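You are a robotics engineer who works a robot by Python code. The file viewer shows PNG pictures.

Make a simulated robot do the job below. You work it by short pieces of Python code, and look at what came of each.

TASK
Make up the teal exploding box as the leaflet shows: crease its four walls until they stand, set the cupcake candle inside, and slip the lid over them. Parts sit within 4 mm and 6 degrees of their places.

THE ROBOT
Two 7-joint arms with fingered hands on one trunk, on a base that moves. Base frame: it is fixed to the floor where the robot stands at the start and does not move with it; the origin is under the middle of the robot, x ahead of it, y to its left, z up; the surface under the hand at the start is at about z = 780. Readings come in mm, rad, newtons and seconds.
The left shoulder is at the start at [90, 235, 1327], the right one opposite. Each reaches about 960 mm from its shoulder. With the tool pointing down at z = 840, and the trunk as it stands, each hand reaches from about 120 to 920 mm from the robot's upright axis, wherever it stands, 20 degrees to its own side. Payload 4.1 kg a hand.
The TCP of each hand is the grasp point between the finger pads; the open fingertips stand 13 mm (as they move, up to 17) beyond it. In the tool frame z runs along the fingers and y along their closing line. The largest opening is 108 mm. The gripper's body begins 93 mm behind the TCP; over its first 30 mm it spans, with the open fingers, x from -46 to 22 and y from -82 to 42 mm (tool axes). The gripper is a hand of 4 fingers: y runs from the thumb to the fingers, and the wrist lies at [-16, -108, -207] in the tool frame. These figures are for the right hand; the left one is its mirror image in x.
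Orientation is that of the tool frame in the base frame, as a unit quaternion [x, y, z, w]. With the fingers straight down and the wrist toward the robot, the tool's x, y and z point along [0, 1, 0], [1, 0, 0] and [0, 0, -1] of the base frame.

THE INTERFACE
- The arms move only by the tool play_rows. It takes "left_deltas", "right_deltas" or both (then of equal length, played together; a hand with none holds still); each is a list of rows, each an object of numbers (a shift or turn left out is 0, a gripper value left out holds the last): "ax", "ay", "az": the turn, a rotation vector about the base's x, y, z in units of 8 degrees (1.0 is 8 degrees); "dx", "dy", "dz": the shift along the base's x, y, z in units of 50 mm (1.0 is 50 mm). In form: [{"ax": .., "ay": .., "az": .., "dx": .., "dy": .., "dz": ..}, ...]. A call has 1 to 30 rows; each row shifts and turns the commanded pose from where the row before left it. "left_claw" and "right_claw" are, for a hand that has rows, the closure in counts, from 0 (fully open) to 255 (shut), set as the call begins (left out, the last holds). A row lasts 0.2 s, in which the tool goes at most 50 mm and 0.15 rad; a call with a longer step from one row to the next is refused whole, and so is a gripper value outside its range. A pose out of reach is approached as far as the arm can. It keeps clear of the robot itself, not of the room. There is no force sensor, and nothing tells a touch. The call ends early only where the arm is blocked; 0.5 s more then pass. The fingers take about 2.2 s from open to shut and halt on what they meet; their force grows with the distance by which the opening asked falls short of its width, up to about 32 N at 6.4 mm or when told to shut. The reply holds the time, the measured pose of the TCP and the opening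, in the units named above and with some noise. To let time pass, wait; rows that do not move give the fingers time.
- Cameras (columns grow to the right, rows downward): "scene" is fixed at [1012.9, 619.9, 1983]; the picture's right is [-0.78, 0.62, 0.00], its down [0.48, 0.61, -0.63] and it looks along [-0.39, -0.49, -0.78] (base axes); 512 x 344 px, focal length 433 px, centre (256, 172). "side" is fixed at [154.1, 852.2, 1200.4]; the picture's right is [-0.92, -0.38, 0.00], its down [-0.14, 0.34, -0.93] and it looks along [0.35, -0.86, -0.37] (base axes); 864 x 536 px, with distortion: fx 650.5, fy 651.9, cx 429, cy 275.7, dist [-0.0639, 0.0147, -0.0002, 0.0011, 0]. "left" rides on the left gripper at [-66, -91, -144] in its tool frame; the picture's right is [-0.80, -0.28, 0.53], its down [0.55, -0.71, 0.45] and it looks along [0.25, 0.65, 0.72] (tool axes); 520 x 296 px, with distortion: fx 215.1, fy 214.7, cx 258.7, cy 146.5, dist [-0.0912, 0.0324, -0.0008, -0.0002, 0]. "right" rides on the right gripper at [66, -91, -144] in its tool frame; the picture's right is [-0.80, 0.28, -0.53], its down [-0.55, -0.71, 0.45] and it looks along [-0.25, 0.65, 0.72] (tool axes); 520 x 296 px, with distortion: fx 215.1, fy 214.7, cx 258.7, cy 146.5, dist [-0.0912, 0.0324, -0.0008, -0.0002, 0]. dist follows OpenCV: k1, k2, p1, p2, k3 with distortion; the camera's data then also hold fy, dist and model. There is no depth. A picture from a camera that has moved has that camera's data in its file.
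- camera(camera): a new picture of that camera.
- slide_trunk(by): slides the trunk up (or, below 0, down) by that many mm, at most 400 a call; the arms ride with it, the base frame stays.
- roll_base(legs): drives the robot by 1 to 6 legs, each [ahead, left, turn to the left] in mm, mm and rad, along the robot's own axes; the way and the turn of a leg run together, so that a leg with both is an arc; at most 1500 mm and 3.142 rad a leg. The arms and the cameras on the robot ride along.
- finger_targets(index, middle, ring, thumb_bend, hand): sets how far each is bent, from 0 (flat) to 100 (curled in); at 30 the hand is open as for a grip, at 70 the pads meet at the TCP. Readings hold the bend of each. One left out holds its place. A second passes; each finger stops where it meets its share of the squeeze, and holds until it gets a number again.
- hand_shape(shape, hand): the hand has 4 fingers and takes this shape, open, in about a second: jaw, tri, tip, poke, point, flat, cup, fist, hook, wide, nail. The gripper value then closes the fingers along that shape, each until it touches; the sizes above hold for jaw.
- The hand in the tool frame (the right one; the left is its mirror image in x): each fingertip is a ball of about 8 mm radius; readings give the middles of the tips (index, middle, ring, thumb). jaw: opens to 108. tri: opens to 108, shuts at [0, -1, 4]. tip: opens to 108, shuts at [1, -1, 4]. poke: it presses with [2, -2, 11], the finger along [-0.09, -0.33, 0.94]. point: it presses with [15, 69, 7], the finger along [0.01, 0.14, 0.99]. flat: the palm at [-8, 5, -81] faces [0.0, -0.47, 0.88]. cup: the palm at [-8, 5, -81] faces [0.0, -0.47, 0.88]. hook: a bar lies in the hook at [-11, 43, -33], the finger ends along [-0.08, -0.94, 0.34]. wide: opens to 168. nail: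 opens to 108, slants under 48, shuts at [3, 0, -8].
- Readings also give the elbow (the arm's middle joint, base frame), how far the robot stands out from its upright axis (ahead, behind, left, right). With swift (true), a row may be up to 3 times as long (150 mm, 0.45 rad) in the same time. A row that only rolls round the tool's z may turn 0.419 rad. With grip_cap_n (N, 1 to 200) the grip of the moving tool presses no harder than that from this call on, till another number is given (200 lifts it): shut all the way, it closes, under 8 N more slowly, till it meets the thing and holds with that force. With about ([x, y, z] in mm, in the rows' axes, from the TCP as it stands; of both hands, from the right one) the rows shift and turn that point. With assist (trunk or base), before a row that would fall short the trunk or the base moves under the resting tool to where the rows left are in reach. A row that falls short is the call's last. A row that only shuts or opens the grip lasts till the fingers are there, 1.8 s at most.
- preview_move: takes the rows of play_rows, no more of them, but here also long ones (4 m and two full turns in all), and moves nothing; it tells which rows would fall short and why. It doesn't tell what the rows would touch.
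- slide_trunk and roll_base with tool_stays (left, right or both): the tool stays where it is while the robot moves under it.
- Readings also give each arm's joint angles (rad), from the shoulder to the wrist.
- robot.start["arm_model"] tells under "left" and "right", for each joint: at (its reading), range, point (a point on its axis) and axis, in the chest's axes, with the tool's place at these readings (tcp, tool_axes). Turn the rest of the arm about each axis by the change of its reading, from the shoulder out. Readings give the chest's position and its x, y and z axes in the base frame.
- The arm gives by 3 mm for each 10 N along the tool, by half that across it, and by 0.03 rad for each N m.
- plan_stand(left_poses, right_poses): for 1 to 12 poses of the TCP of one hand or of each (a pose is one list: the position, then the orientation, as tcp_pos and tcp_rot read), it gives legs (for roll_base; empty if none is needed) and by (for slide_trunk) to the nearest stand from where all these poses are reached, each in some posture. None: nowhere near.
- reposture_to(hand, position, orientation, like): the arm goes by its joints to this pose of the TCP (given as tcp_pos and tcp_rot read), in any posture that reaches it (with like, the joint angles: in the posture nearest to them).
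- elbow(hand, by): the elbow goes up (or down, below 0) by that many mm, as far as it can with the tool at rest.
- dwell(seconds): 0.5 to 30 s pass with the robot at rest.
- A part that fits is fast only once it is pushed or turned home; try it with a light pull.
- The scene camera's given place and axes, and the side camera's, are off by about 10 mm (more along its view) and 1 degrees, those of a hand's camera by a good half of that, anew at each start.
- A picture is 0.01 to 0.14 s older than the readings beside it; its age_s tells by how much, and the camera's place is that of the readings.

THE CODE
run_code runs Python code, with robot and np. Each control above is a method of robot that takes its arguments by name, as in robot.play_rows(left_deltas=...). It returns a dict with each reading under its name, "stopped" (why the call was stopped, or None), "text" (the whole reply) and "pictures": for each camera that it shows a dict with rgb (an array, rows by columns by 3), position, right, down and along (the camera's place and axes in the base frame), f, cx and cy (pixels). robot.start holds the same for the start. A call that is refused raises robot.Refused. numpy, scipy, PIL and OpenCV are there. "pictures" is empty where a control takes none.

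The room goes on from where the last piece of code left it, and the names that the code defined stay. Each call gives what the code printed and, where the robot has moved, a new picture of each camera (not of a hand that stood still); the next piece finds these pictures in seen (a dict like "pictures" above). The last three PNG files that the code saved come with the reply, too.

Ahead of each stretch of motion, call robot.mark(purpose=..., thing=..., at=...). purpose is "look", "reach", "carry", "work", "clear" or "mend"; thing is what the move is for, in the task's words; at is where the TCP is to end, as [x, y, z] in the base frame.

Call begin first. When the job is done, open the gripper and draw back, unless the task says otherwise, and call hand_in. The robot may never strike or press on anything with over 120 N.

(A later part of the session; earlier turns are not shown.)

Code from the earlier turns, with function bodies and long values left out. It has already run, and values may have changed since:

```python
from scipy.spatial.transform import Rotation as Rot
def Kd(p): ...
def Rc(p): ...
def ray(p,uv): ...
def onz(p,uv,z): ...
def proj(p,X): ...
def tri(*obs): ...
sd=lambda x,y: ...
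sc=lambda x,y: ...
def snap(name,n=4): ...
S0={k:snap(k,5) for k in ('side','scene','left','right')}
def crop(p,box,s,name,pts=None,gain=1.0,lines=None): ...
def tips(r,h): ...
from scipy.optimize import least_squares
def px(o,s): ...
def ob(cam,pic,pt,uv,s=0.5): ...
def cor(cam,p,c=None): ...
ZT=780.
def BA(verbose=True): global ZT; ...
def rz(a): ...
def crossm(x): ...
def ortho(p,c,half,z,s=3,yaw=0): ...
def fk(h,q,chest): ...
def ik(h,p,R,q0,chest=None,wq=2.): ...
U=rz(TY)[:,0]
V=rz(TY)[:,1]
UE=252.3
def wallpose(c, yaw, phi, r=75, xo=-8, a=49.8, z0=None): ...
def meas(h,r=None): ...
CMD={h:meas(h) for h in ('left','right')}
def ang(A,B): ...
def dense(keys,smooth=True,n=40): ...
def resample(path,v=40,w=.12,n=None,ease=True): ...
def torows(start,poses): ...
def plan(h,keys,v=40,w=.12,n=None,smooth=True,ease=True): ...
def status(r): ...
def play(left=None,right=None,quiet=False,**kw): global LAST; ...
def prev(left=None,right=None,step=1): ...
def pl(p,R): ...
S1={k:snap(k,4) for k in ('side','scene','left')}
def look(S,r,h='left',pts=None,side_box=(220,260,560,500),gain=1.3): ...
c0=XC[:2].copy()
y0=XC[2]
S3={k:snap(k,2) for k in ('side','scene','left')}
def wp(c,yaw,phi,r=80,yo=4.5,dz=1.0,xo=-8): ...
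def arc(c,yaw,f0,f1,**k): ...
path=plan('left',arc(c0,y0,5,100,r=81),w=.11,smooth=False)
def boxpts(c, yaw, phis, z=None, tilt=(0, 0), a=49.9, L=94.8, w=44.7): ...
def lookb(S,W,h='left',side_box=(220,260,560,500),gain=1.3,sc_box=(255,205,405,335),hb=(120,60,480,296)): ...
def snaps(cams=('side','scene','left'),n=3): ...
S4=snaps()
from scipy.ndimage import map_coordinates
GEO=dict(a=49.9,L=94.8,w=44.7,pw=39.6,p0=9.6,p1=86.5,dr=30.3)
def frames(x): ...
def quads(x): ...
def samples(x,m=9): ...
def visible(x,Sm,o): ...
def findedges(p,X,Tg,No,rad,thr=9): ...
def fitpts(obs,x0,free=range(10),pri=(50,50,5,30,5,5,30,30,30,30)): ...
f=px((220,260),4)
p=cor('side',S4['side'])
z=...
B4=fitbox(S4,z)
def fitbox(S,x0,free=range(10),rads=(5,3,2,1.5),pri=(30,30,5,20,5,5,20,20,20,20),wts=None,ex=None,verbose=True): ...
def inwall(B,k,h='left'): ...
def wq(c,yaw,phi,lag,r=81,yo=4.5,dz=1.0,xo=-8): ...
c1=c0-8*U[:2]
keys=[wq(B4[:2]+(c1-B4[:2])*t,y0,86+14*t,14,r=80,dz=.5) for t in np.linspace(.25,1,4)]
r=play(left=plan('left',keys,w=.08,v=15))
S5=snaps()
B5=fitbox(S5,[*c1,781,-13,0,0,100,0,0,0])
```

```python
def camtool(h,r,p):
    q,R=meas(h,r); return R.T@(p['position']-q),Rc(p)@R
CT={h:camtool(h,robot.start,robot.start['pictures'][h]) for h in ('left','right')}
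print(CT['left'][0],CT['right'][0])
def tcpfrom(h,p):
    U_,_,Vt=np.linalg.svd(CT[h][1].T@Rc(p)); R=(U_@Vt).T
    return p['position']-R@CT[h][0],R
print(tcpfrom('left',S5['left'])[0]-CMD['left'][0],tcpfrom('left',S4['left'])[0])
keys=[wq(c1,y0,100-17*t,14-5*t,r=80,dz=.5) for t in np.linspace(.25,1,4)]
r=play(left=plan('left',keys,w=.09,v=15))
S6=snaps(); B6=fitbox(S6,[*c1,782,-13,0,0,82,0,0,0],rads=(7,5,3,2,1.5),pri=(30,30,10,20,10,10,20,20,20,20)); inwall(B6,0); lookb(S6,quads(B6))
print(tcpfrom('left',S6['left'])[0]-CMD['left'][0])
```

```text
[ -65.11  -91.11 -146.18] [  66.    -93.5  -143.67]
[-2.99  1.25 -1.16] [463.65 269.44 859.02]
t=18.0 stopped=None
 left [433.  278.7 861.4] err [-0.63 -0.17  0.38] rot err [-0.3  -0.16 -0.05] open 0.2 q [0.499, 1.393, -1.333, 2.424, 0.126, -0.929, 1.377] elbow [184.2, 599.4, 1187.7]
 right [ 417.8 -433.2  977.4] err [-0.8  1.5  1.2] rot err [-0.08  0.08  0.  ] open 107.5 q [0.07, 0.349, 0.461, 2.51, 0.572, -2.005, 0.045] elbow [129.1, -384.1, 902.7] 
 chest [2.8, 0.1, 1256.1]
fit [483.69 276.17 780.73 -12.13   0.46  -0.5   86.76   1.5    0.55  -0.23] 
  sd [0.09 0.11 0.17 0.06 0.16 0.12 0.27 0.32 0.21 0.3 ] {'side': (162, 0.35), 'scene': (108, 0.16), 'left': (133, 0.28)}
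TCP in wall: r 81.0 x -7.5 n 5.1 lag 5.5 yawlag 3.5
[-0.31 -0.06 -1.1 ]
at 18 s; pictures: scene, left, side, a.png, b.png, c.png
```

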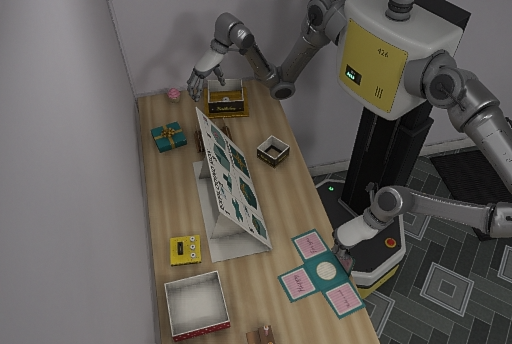

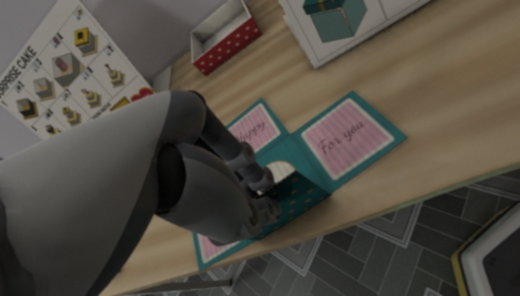

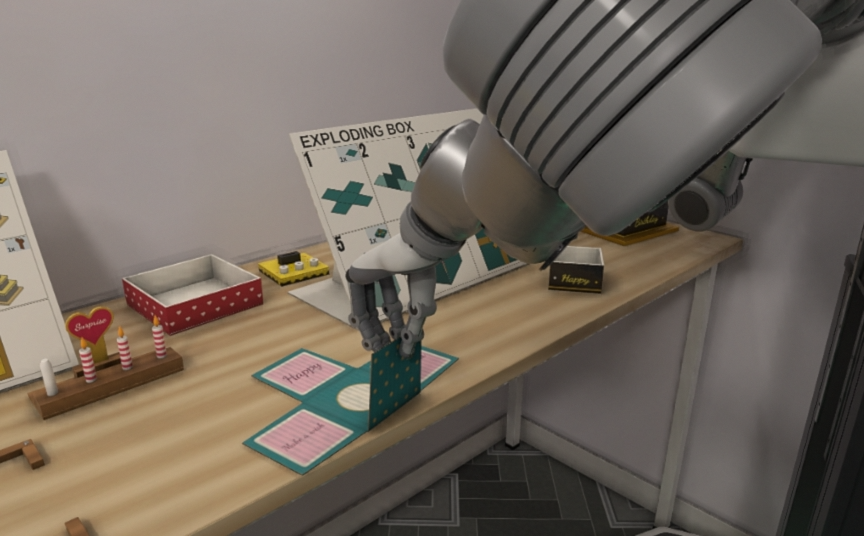

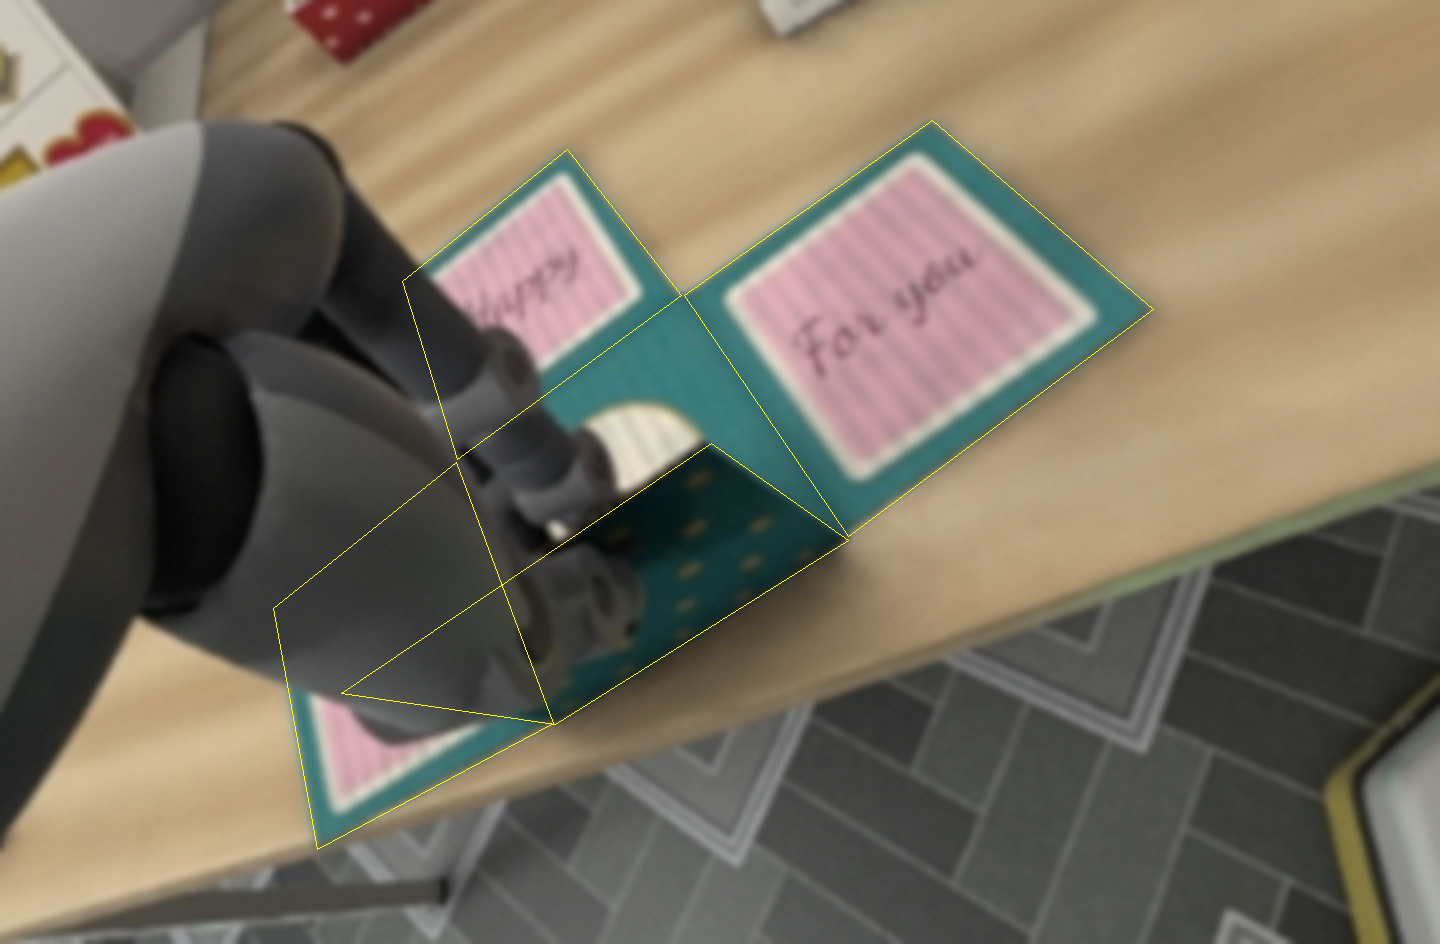

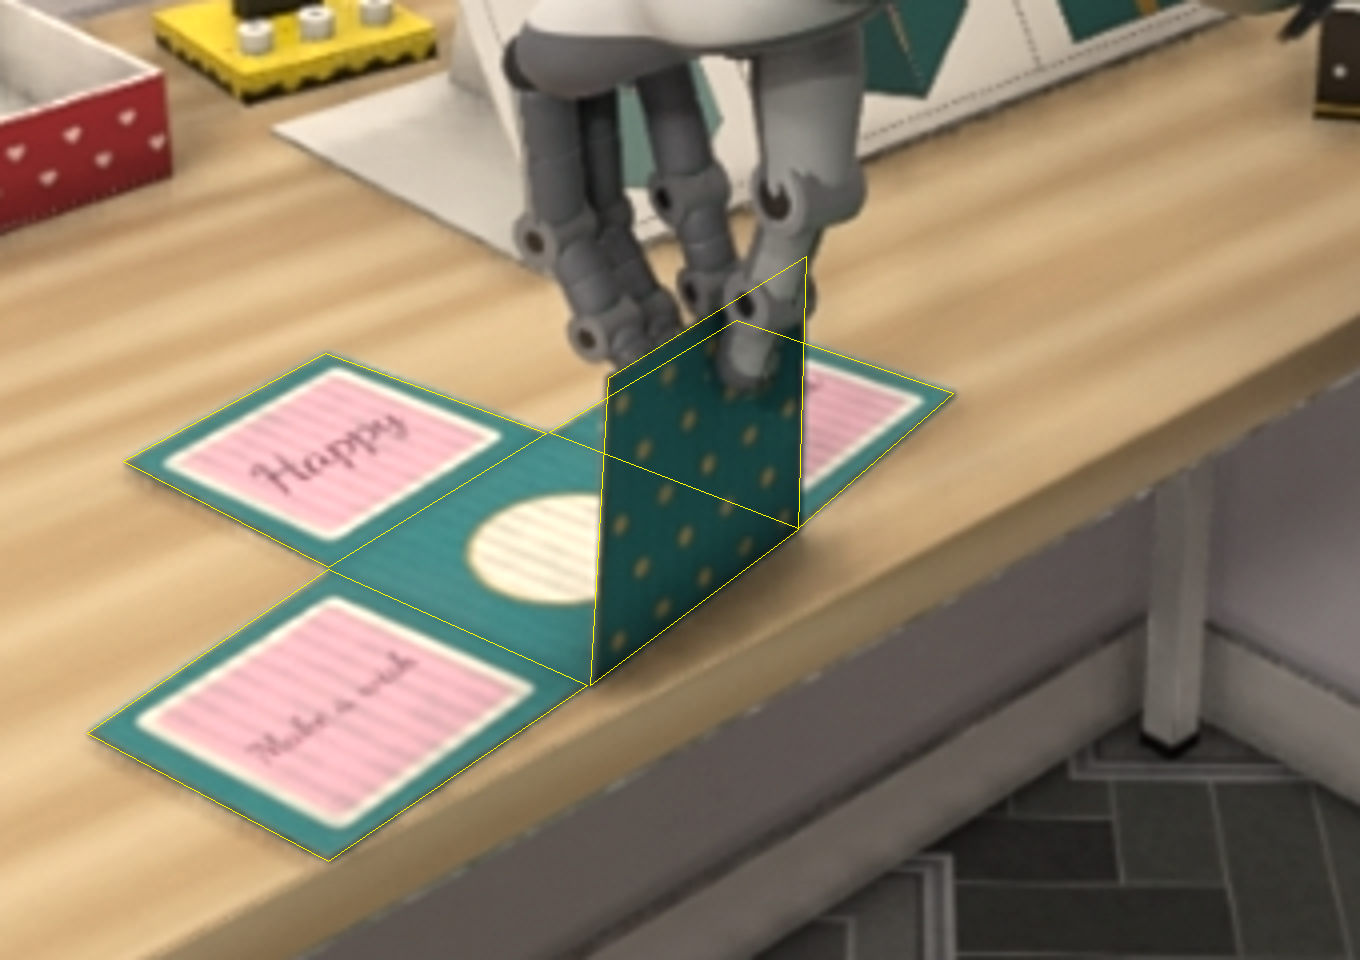

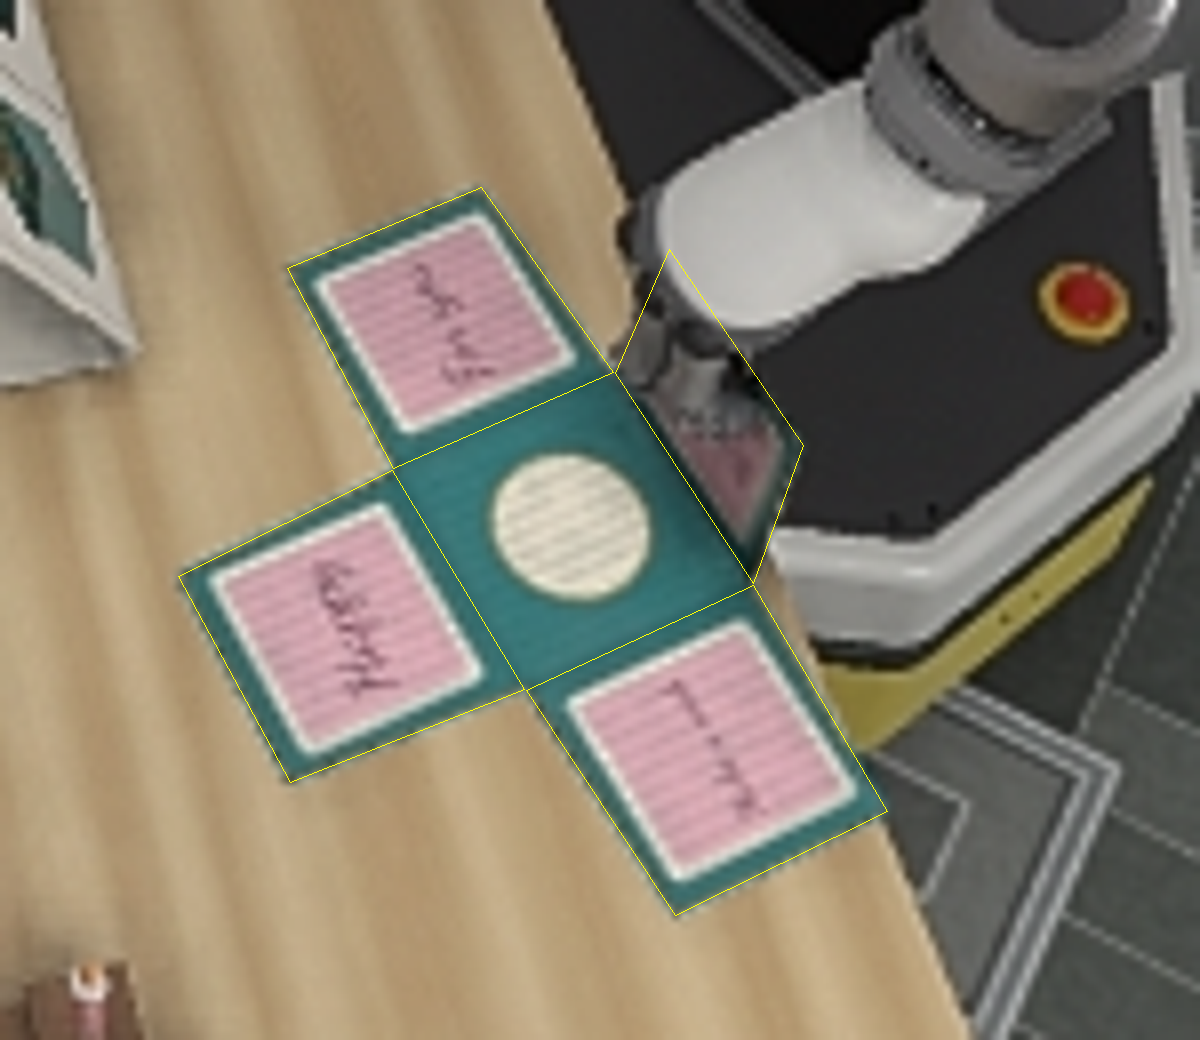

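```python
keys=[wq(c1+2*U[:2]*t,y0,83-12*t,9-10*t,r=80,dz=.5+1.5*t) for t in np.linspace(.25,1,4)]
r=play(left=plan('left',keys,w=.1,v=15))
S7=snaps()
cand=[fitbox(S7,[*c1,781+t*.87,-13,0,-t,72+t,0,0,0],rads=(6,4,2,1.5),pri=(30,30,10,20,10,10,20,20,20,20)) for t in (0,6)]
B7=cand[0]; inwall(B7,0); lookb(S7,quads(B7))
```

```text
t=19.9 stopped=None
 left [417.1 283.8 858.9] err [-2.46  1.3  -0.78] rot err [ 0.08 -0.07  0.14] open 0.2 q [0.065, 1.368, -1.112, 2.302, -0.668, -0.756, 1.751] elbow [99.8, 608.7, 1148.4]
 right [ 417.8 -433.2  977.5] err [-0.8  1.5  1.3] rot err [-0.08  0.08  0.  ] open 107.5 q [0.073, 0.353, 0.463, 2.513, 0.576, -2.012, 0.049] elbow [128.7, -384.3, 900.5] 
 chest [1.7, -0.5, 1253.0]
fit [492.91 274.69 781.75 -11.58  -0.68  -0.22  69.21   1.09   0.47   0.3 ] 
  sd [0.11 0.11 0.16 0.07 0.14 0.11 0.22 0.33 0.21 0.28] {'side': (150, 0.34), 'scene': (118, 0.14), 'left': (101, 0.26)}
fit [492.89 274.69 781.76 -11.59  -0.65  -0.22  69.21   1.17   0.49   0.23] 
  sd [0.11 0.11 0.16 0.06 0.14 0.11 0.22 0.33 0.21 0.28] {'side': (148, 0.31), 'scene': (118, 0.14), 'left': (101, 0.26)}
TCP in wall: r 81.5 x -7.2 n 3.2 lag 1.0 yawlag 3.9
at 20 s; pictures: scene, left, side, a.png, b.png, c.png
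```

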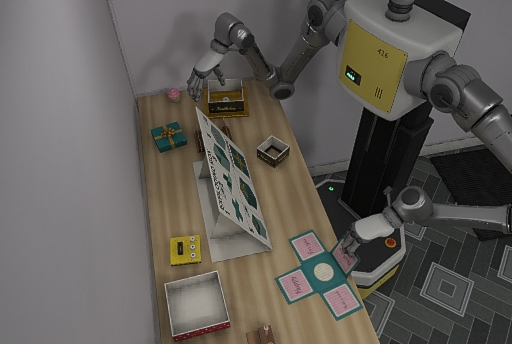

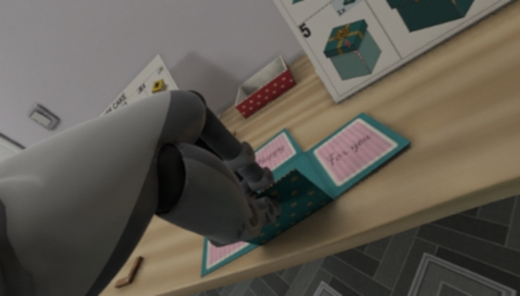

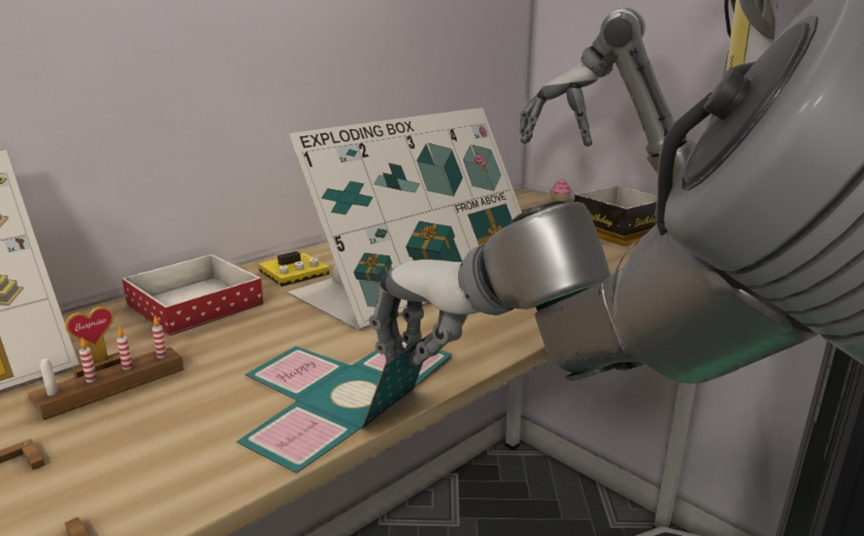

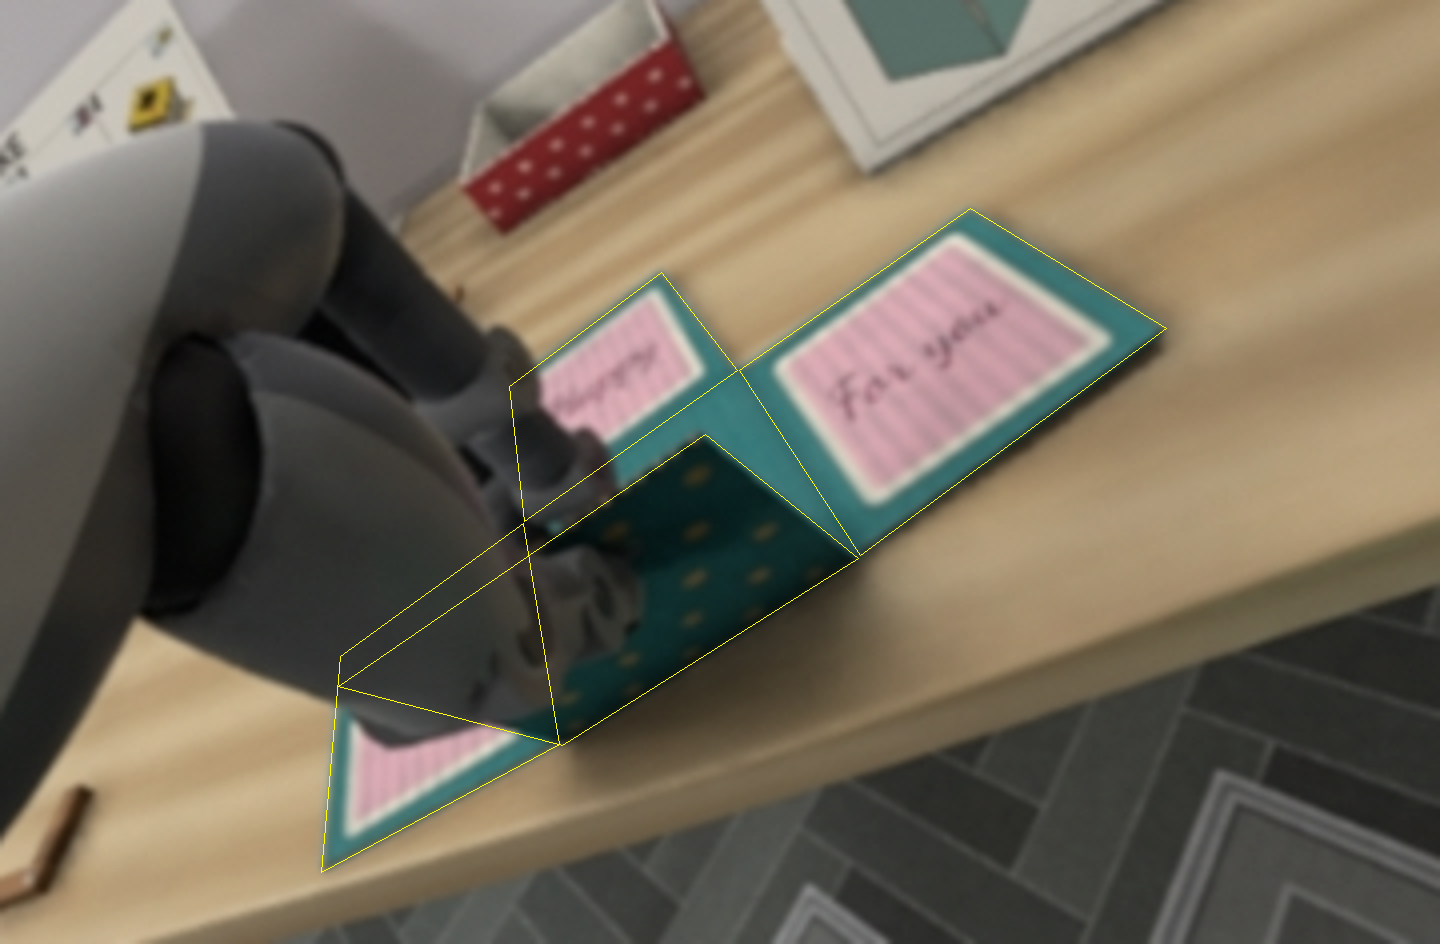

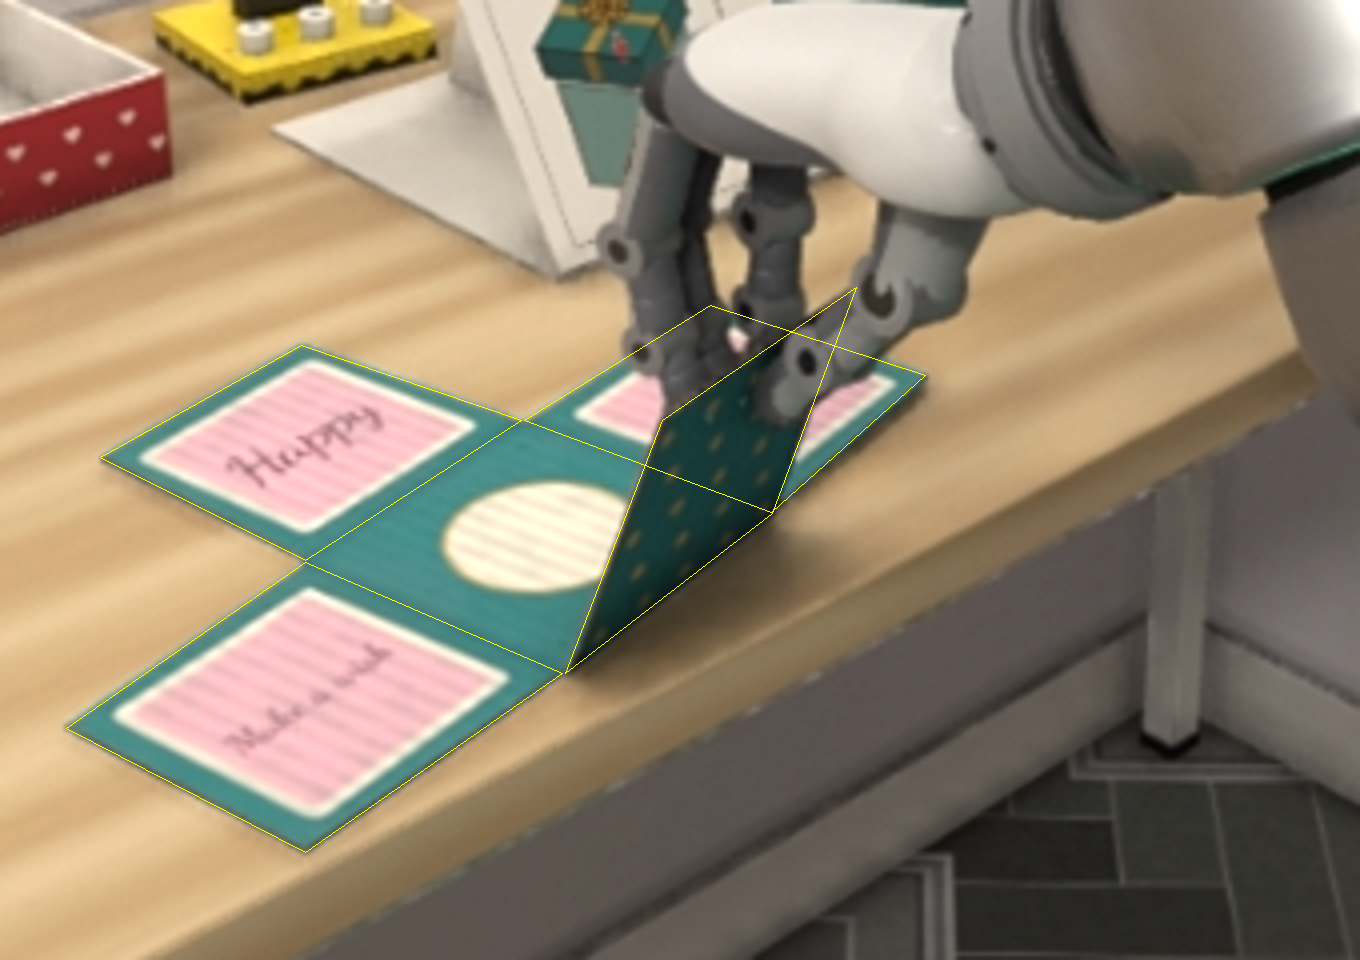

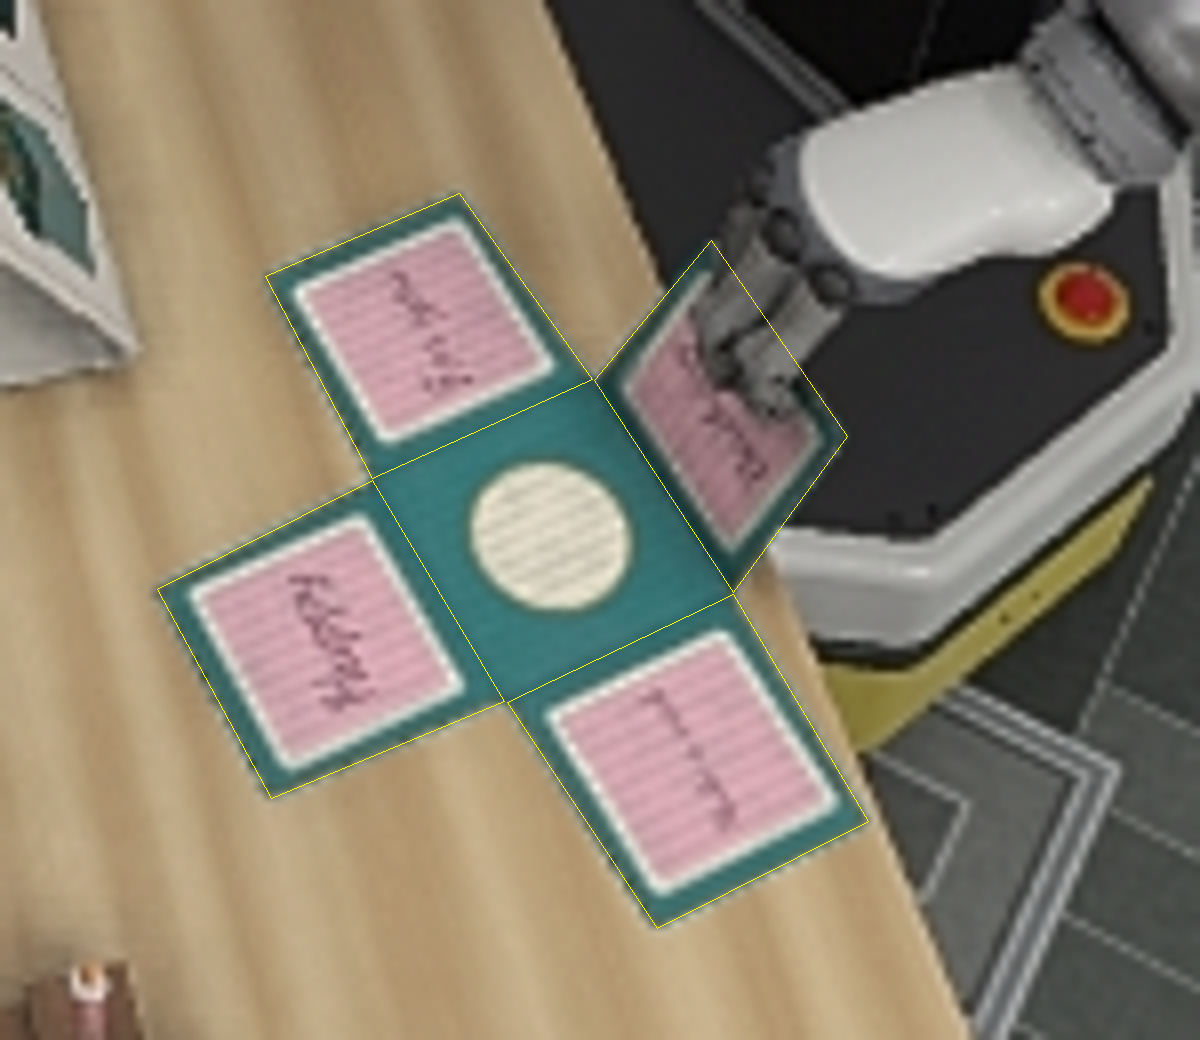

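```python
c2=c1+2*U[:2]
keys=[wq(c2,y0,f,min(10,(f-69)/3),r=80.5,dz=.5) for f in np.linspace(75,119,10)]
r=play(left=plan('left',keys,w=.11,v=20,smooth=False),left_claw=255,grip_cap_n=25)
print(r['left_fingertips'],r['left_bend'])
S8=snaps()
B8=fitbox(S8,[*c2,781,-12.5,0,0,118,0,0,0],rads=(8,6,4,2,1.5)); inwall(B8,0); lookb(S8,quads(B8))
```

```text
t=22.6 stopped=None
 left [480.6 265.5 849.1] err [-1.32  0.45 -0.2 ] rot err [-0.1   0.03  0.24] open 0.2 q [1.023, 1.117, -1.443, 2.075, 1.239, -1.243, 0.949] elbow [334.0, 526.7, 1206.2]
 right [ 417.7 -433.5  977.3] err [-0.9  1.2  1.1] rot err [-0.08  0.08  0.  ] open 107.5 q [0.065, 0.347, 0.463, 2.513, 0.572, -2.004, 0.044] elbow [122.5, -381.2, 904.9] 
 chest [4.9, -0.2, 1256.3]
[[-9.9, 1.2, 4.0], [8.4, 2.0, 4.1], [27.2, 1.3, -0.1], [-0.7, -10.3, 3.3]] [70.0, 71.0, 72.0, 68.0]
fit [481.84 273.63 783.95 -13.9    0.85   3.25 122.44   2.19   3.14  -0.73] 
  sd [0.07 0.09 0.17 0.04 0.18 0.13 0.18 0.4  0.25 0.34] {'side': (136, 0.33), 'scene': (94, 0.18), 'left': (137, 0.53)}
TCP in wall: r 80.2 x -7.2 n 4.6 lag 3.3 yawlag 1.8
at 23 s; pictures: scene, left, side, a.png, b.png, c.png
```

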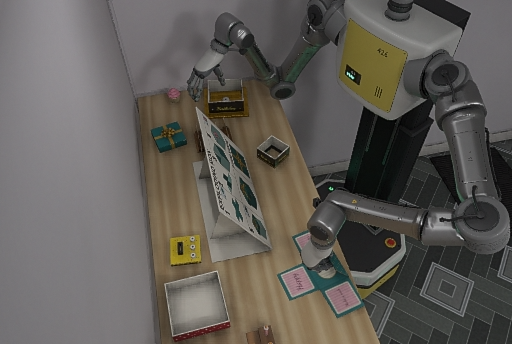

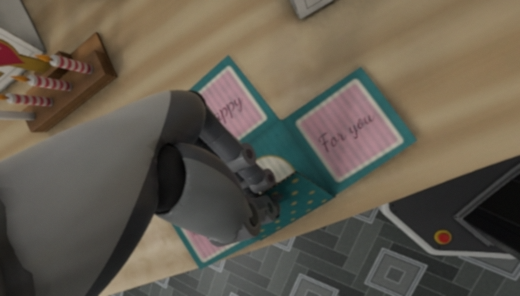

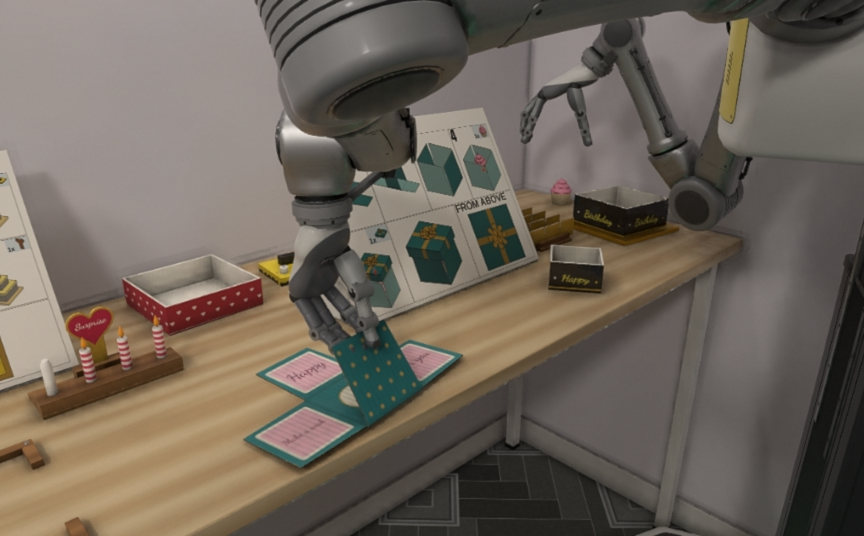

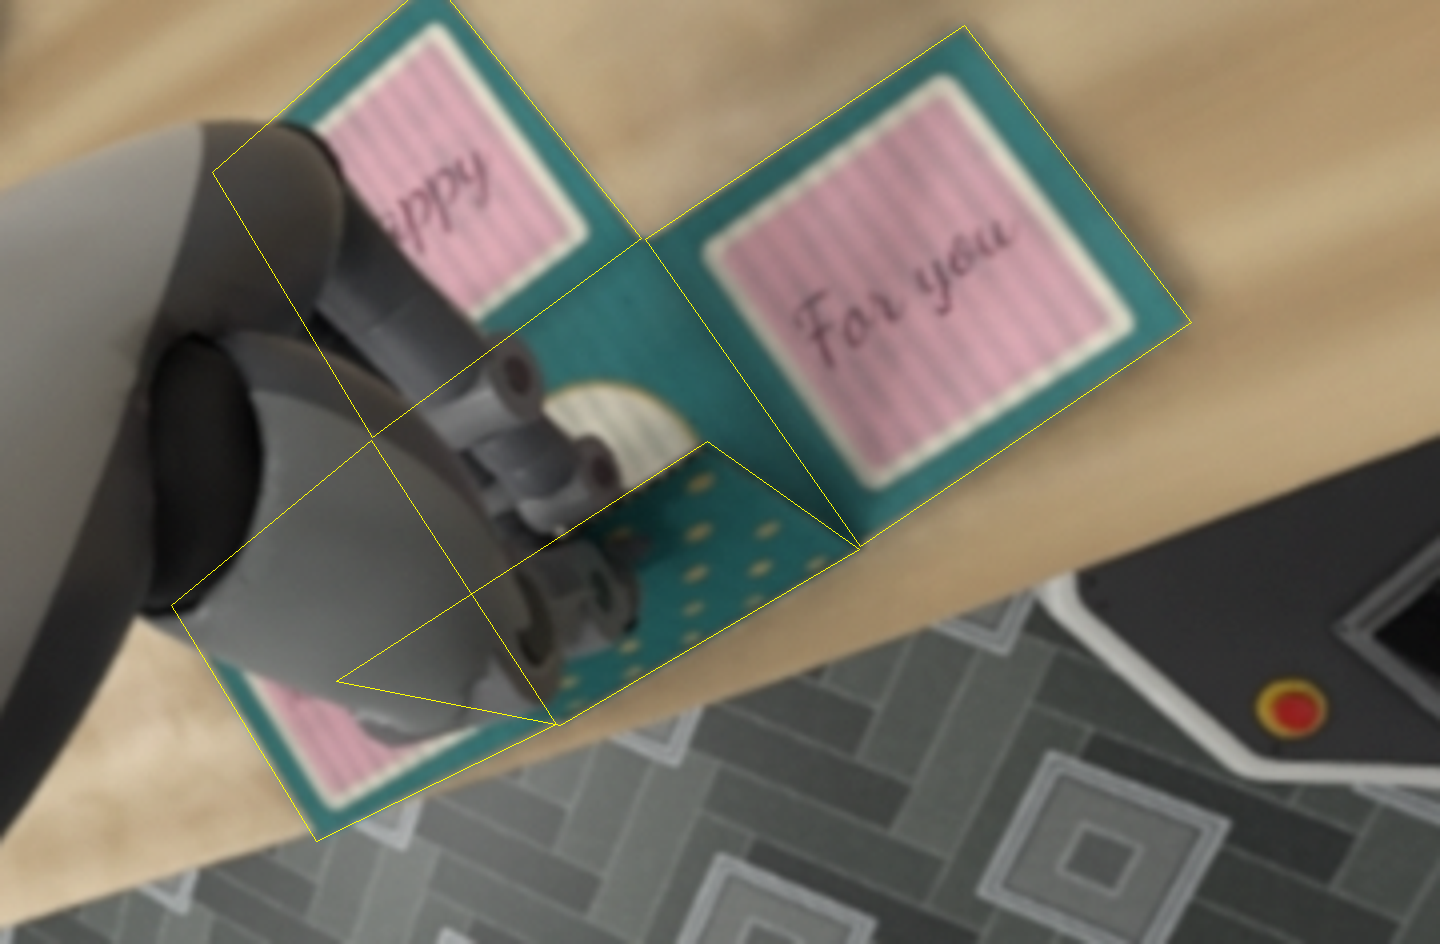

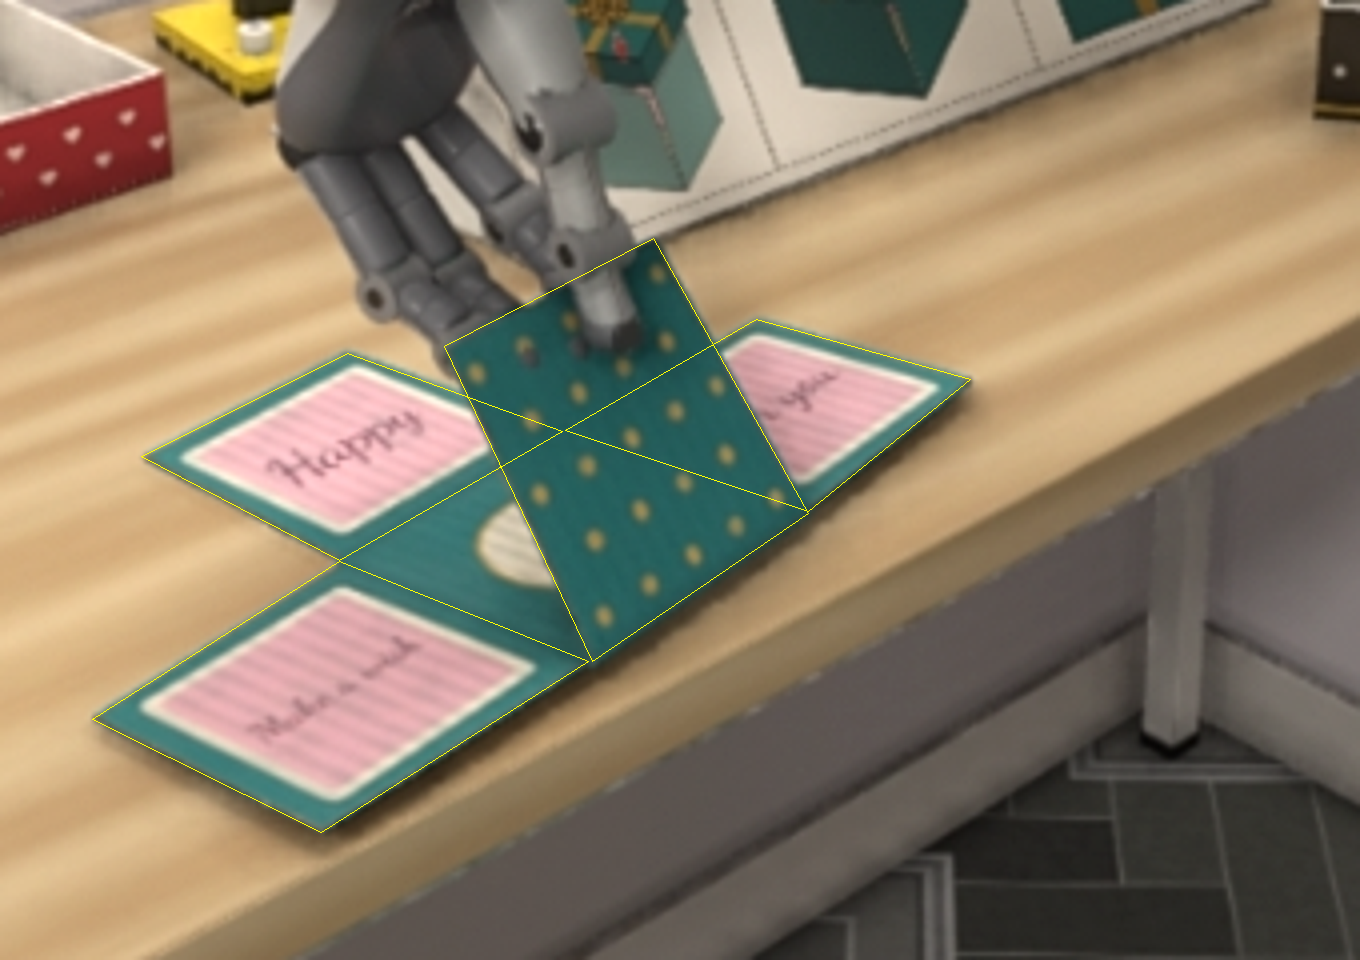

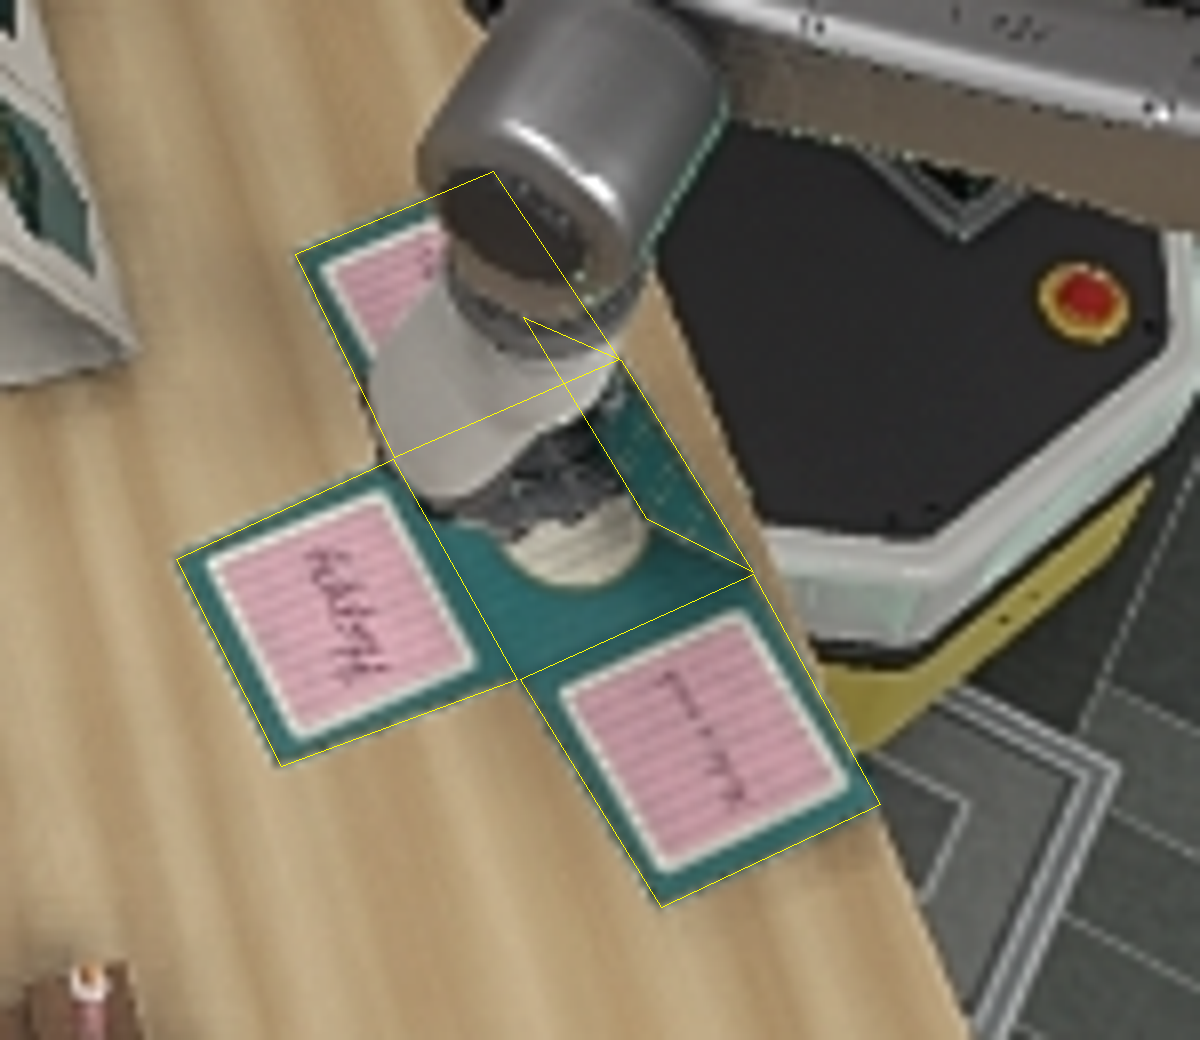

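```python
cT=(UE+76)*U[:2]+455*V[:2]; print(cT)
yT=-5-180-2.5
def twist(cA,cB,ya,yb,phi=91,lag=2,n=19,**k):
    return [wq(cA+(cB-cA)*t,ya+(yb-ya)*t,phi,lag,**k) for t in np.linspace(0,1,n)]
back=[wq(c2,y0,f,2,r=80.5,dz=1) for f in np.linspace(122,96,5)]
tw=twist(c2,cT,y0-4,yT,r=80.5,dz=1.5)
path=plan('left',back+tw,w=.14,v=30,smooth=False); print(len(path))
prev(path)
```

```text
[486.45 279.59]
27
every row is in reach
left fingertips at the last pose, as now bent (base frame): [[530.0, 293.0, 859.0], [527.0, 274.0, 859.0], [525.0, 256.0, 863.0], [540.0, 282.0, 861.0]]
at 23 s; pictures: scene, side
```

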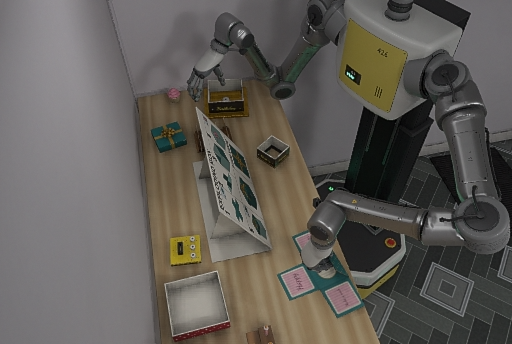

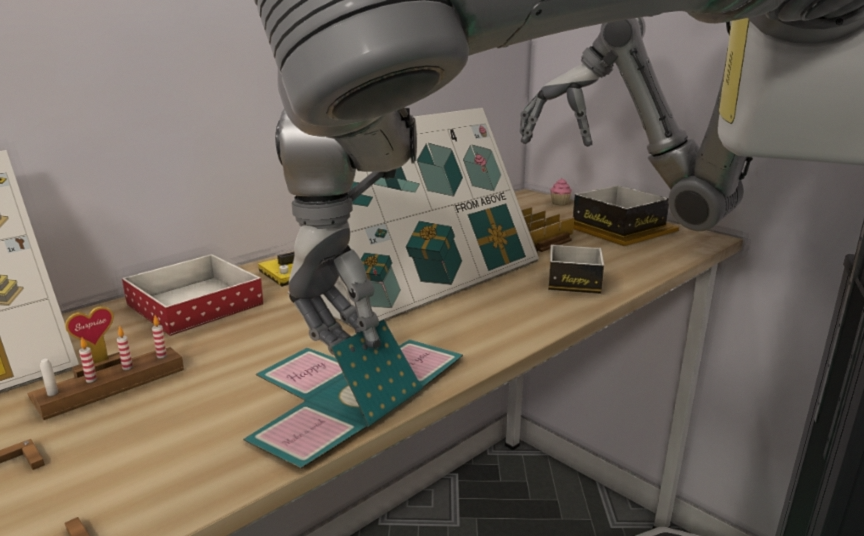

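```python
robot.mark(purpose='carry',thing='turn the box blank so the opposite wall overhangs',at=list(map(float,path[-1][0])))
r=play(left=path)
S9=snaps()
B9=fitbox(S9,[*cT,781.5,yT+2.5,0,0,91,0,0,0],rads=(8,6,4,2,1.5)); inwall(B9,0); lookb(S9,quads(B9))
```

```text
t=28.6 stopped=None
 left [531.1 281.  861.4] err [ 0.08 -0.79 -1.08] rot err [-0.04  0.16  0.12] open 0.2 q [1.365, 0.937, -1.716, 1.714, 1.981, -1.463, -2.36] elbow [411.4, 449.0, 1262.5]
 right [ 417.8 -433.9  977.1] err [-0.8  0.8  0.9] rot err [-0.08  0.08  0.  ] open 107.5 q [0.073, 0.349, 0.468, 2.519, 0.578, -2.016, 0.047] elbow [130.4, -382.6, 902.9] 
 chest [4.2, 0.1, 1254.1]
fit [ 495.41  273.66  779.69 -181.86    0.24   -0.43   97.83    1.94    1.12    0.07] 
  sd [0.06 0.1  0.14 0.04 0.15 0.12 0.32 0.33 0.3  0.37] {'side': (168, 0.37), 'scene': (80, 0.16), 'left': (117, 0.65)}
TCP in wall: r 83.3 x -8.2 n 3.8 lag -4.6 yawlag 5.5
at 29 s; pictures: scene, left, side, a.png, b.png, c.png
```

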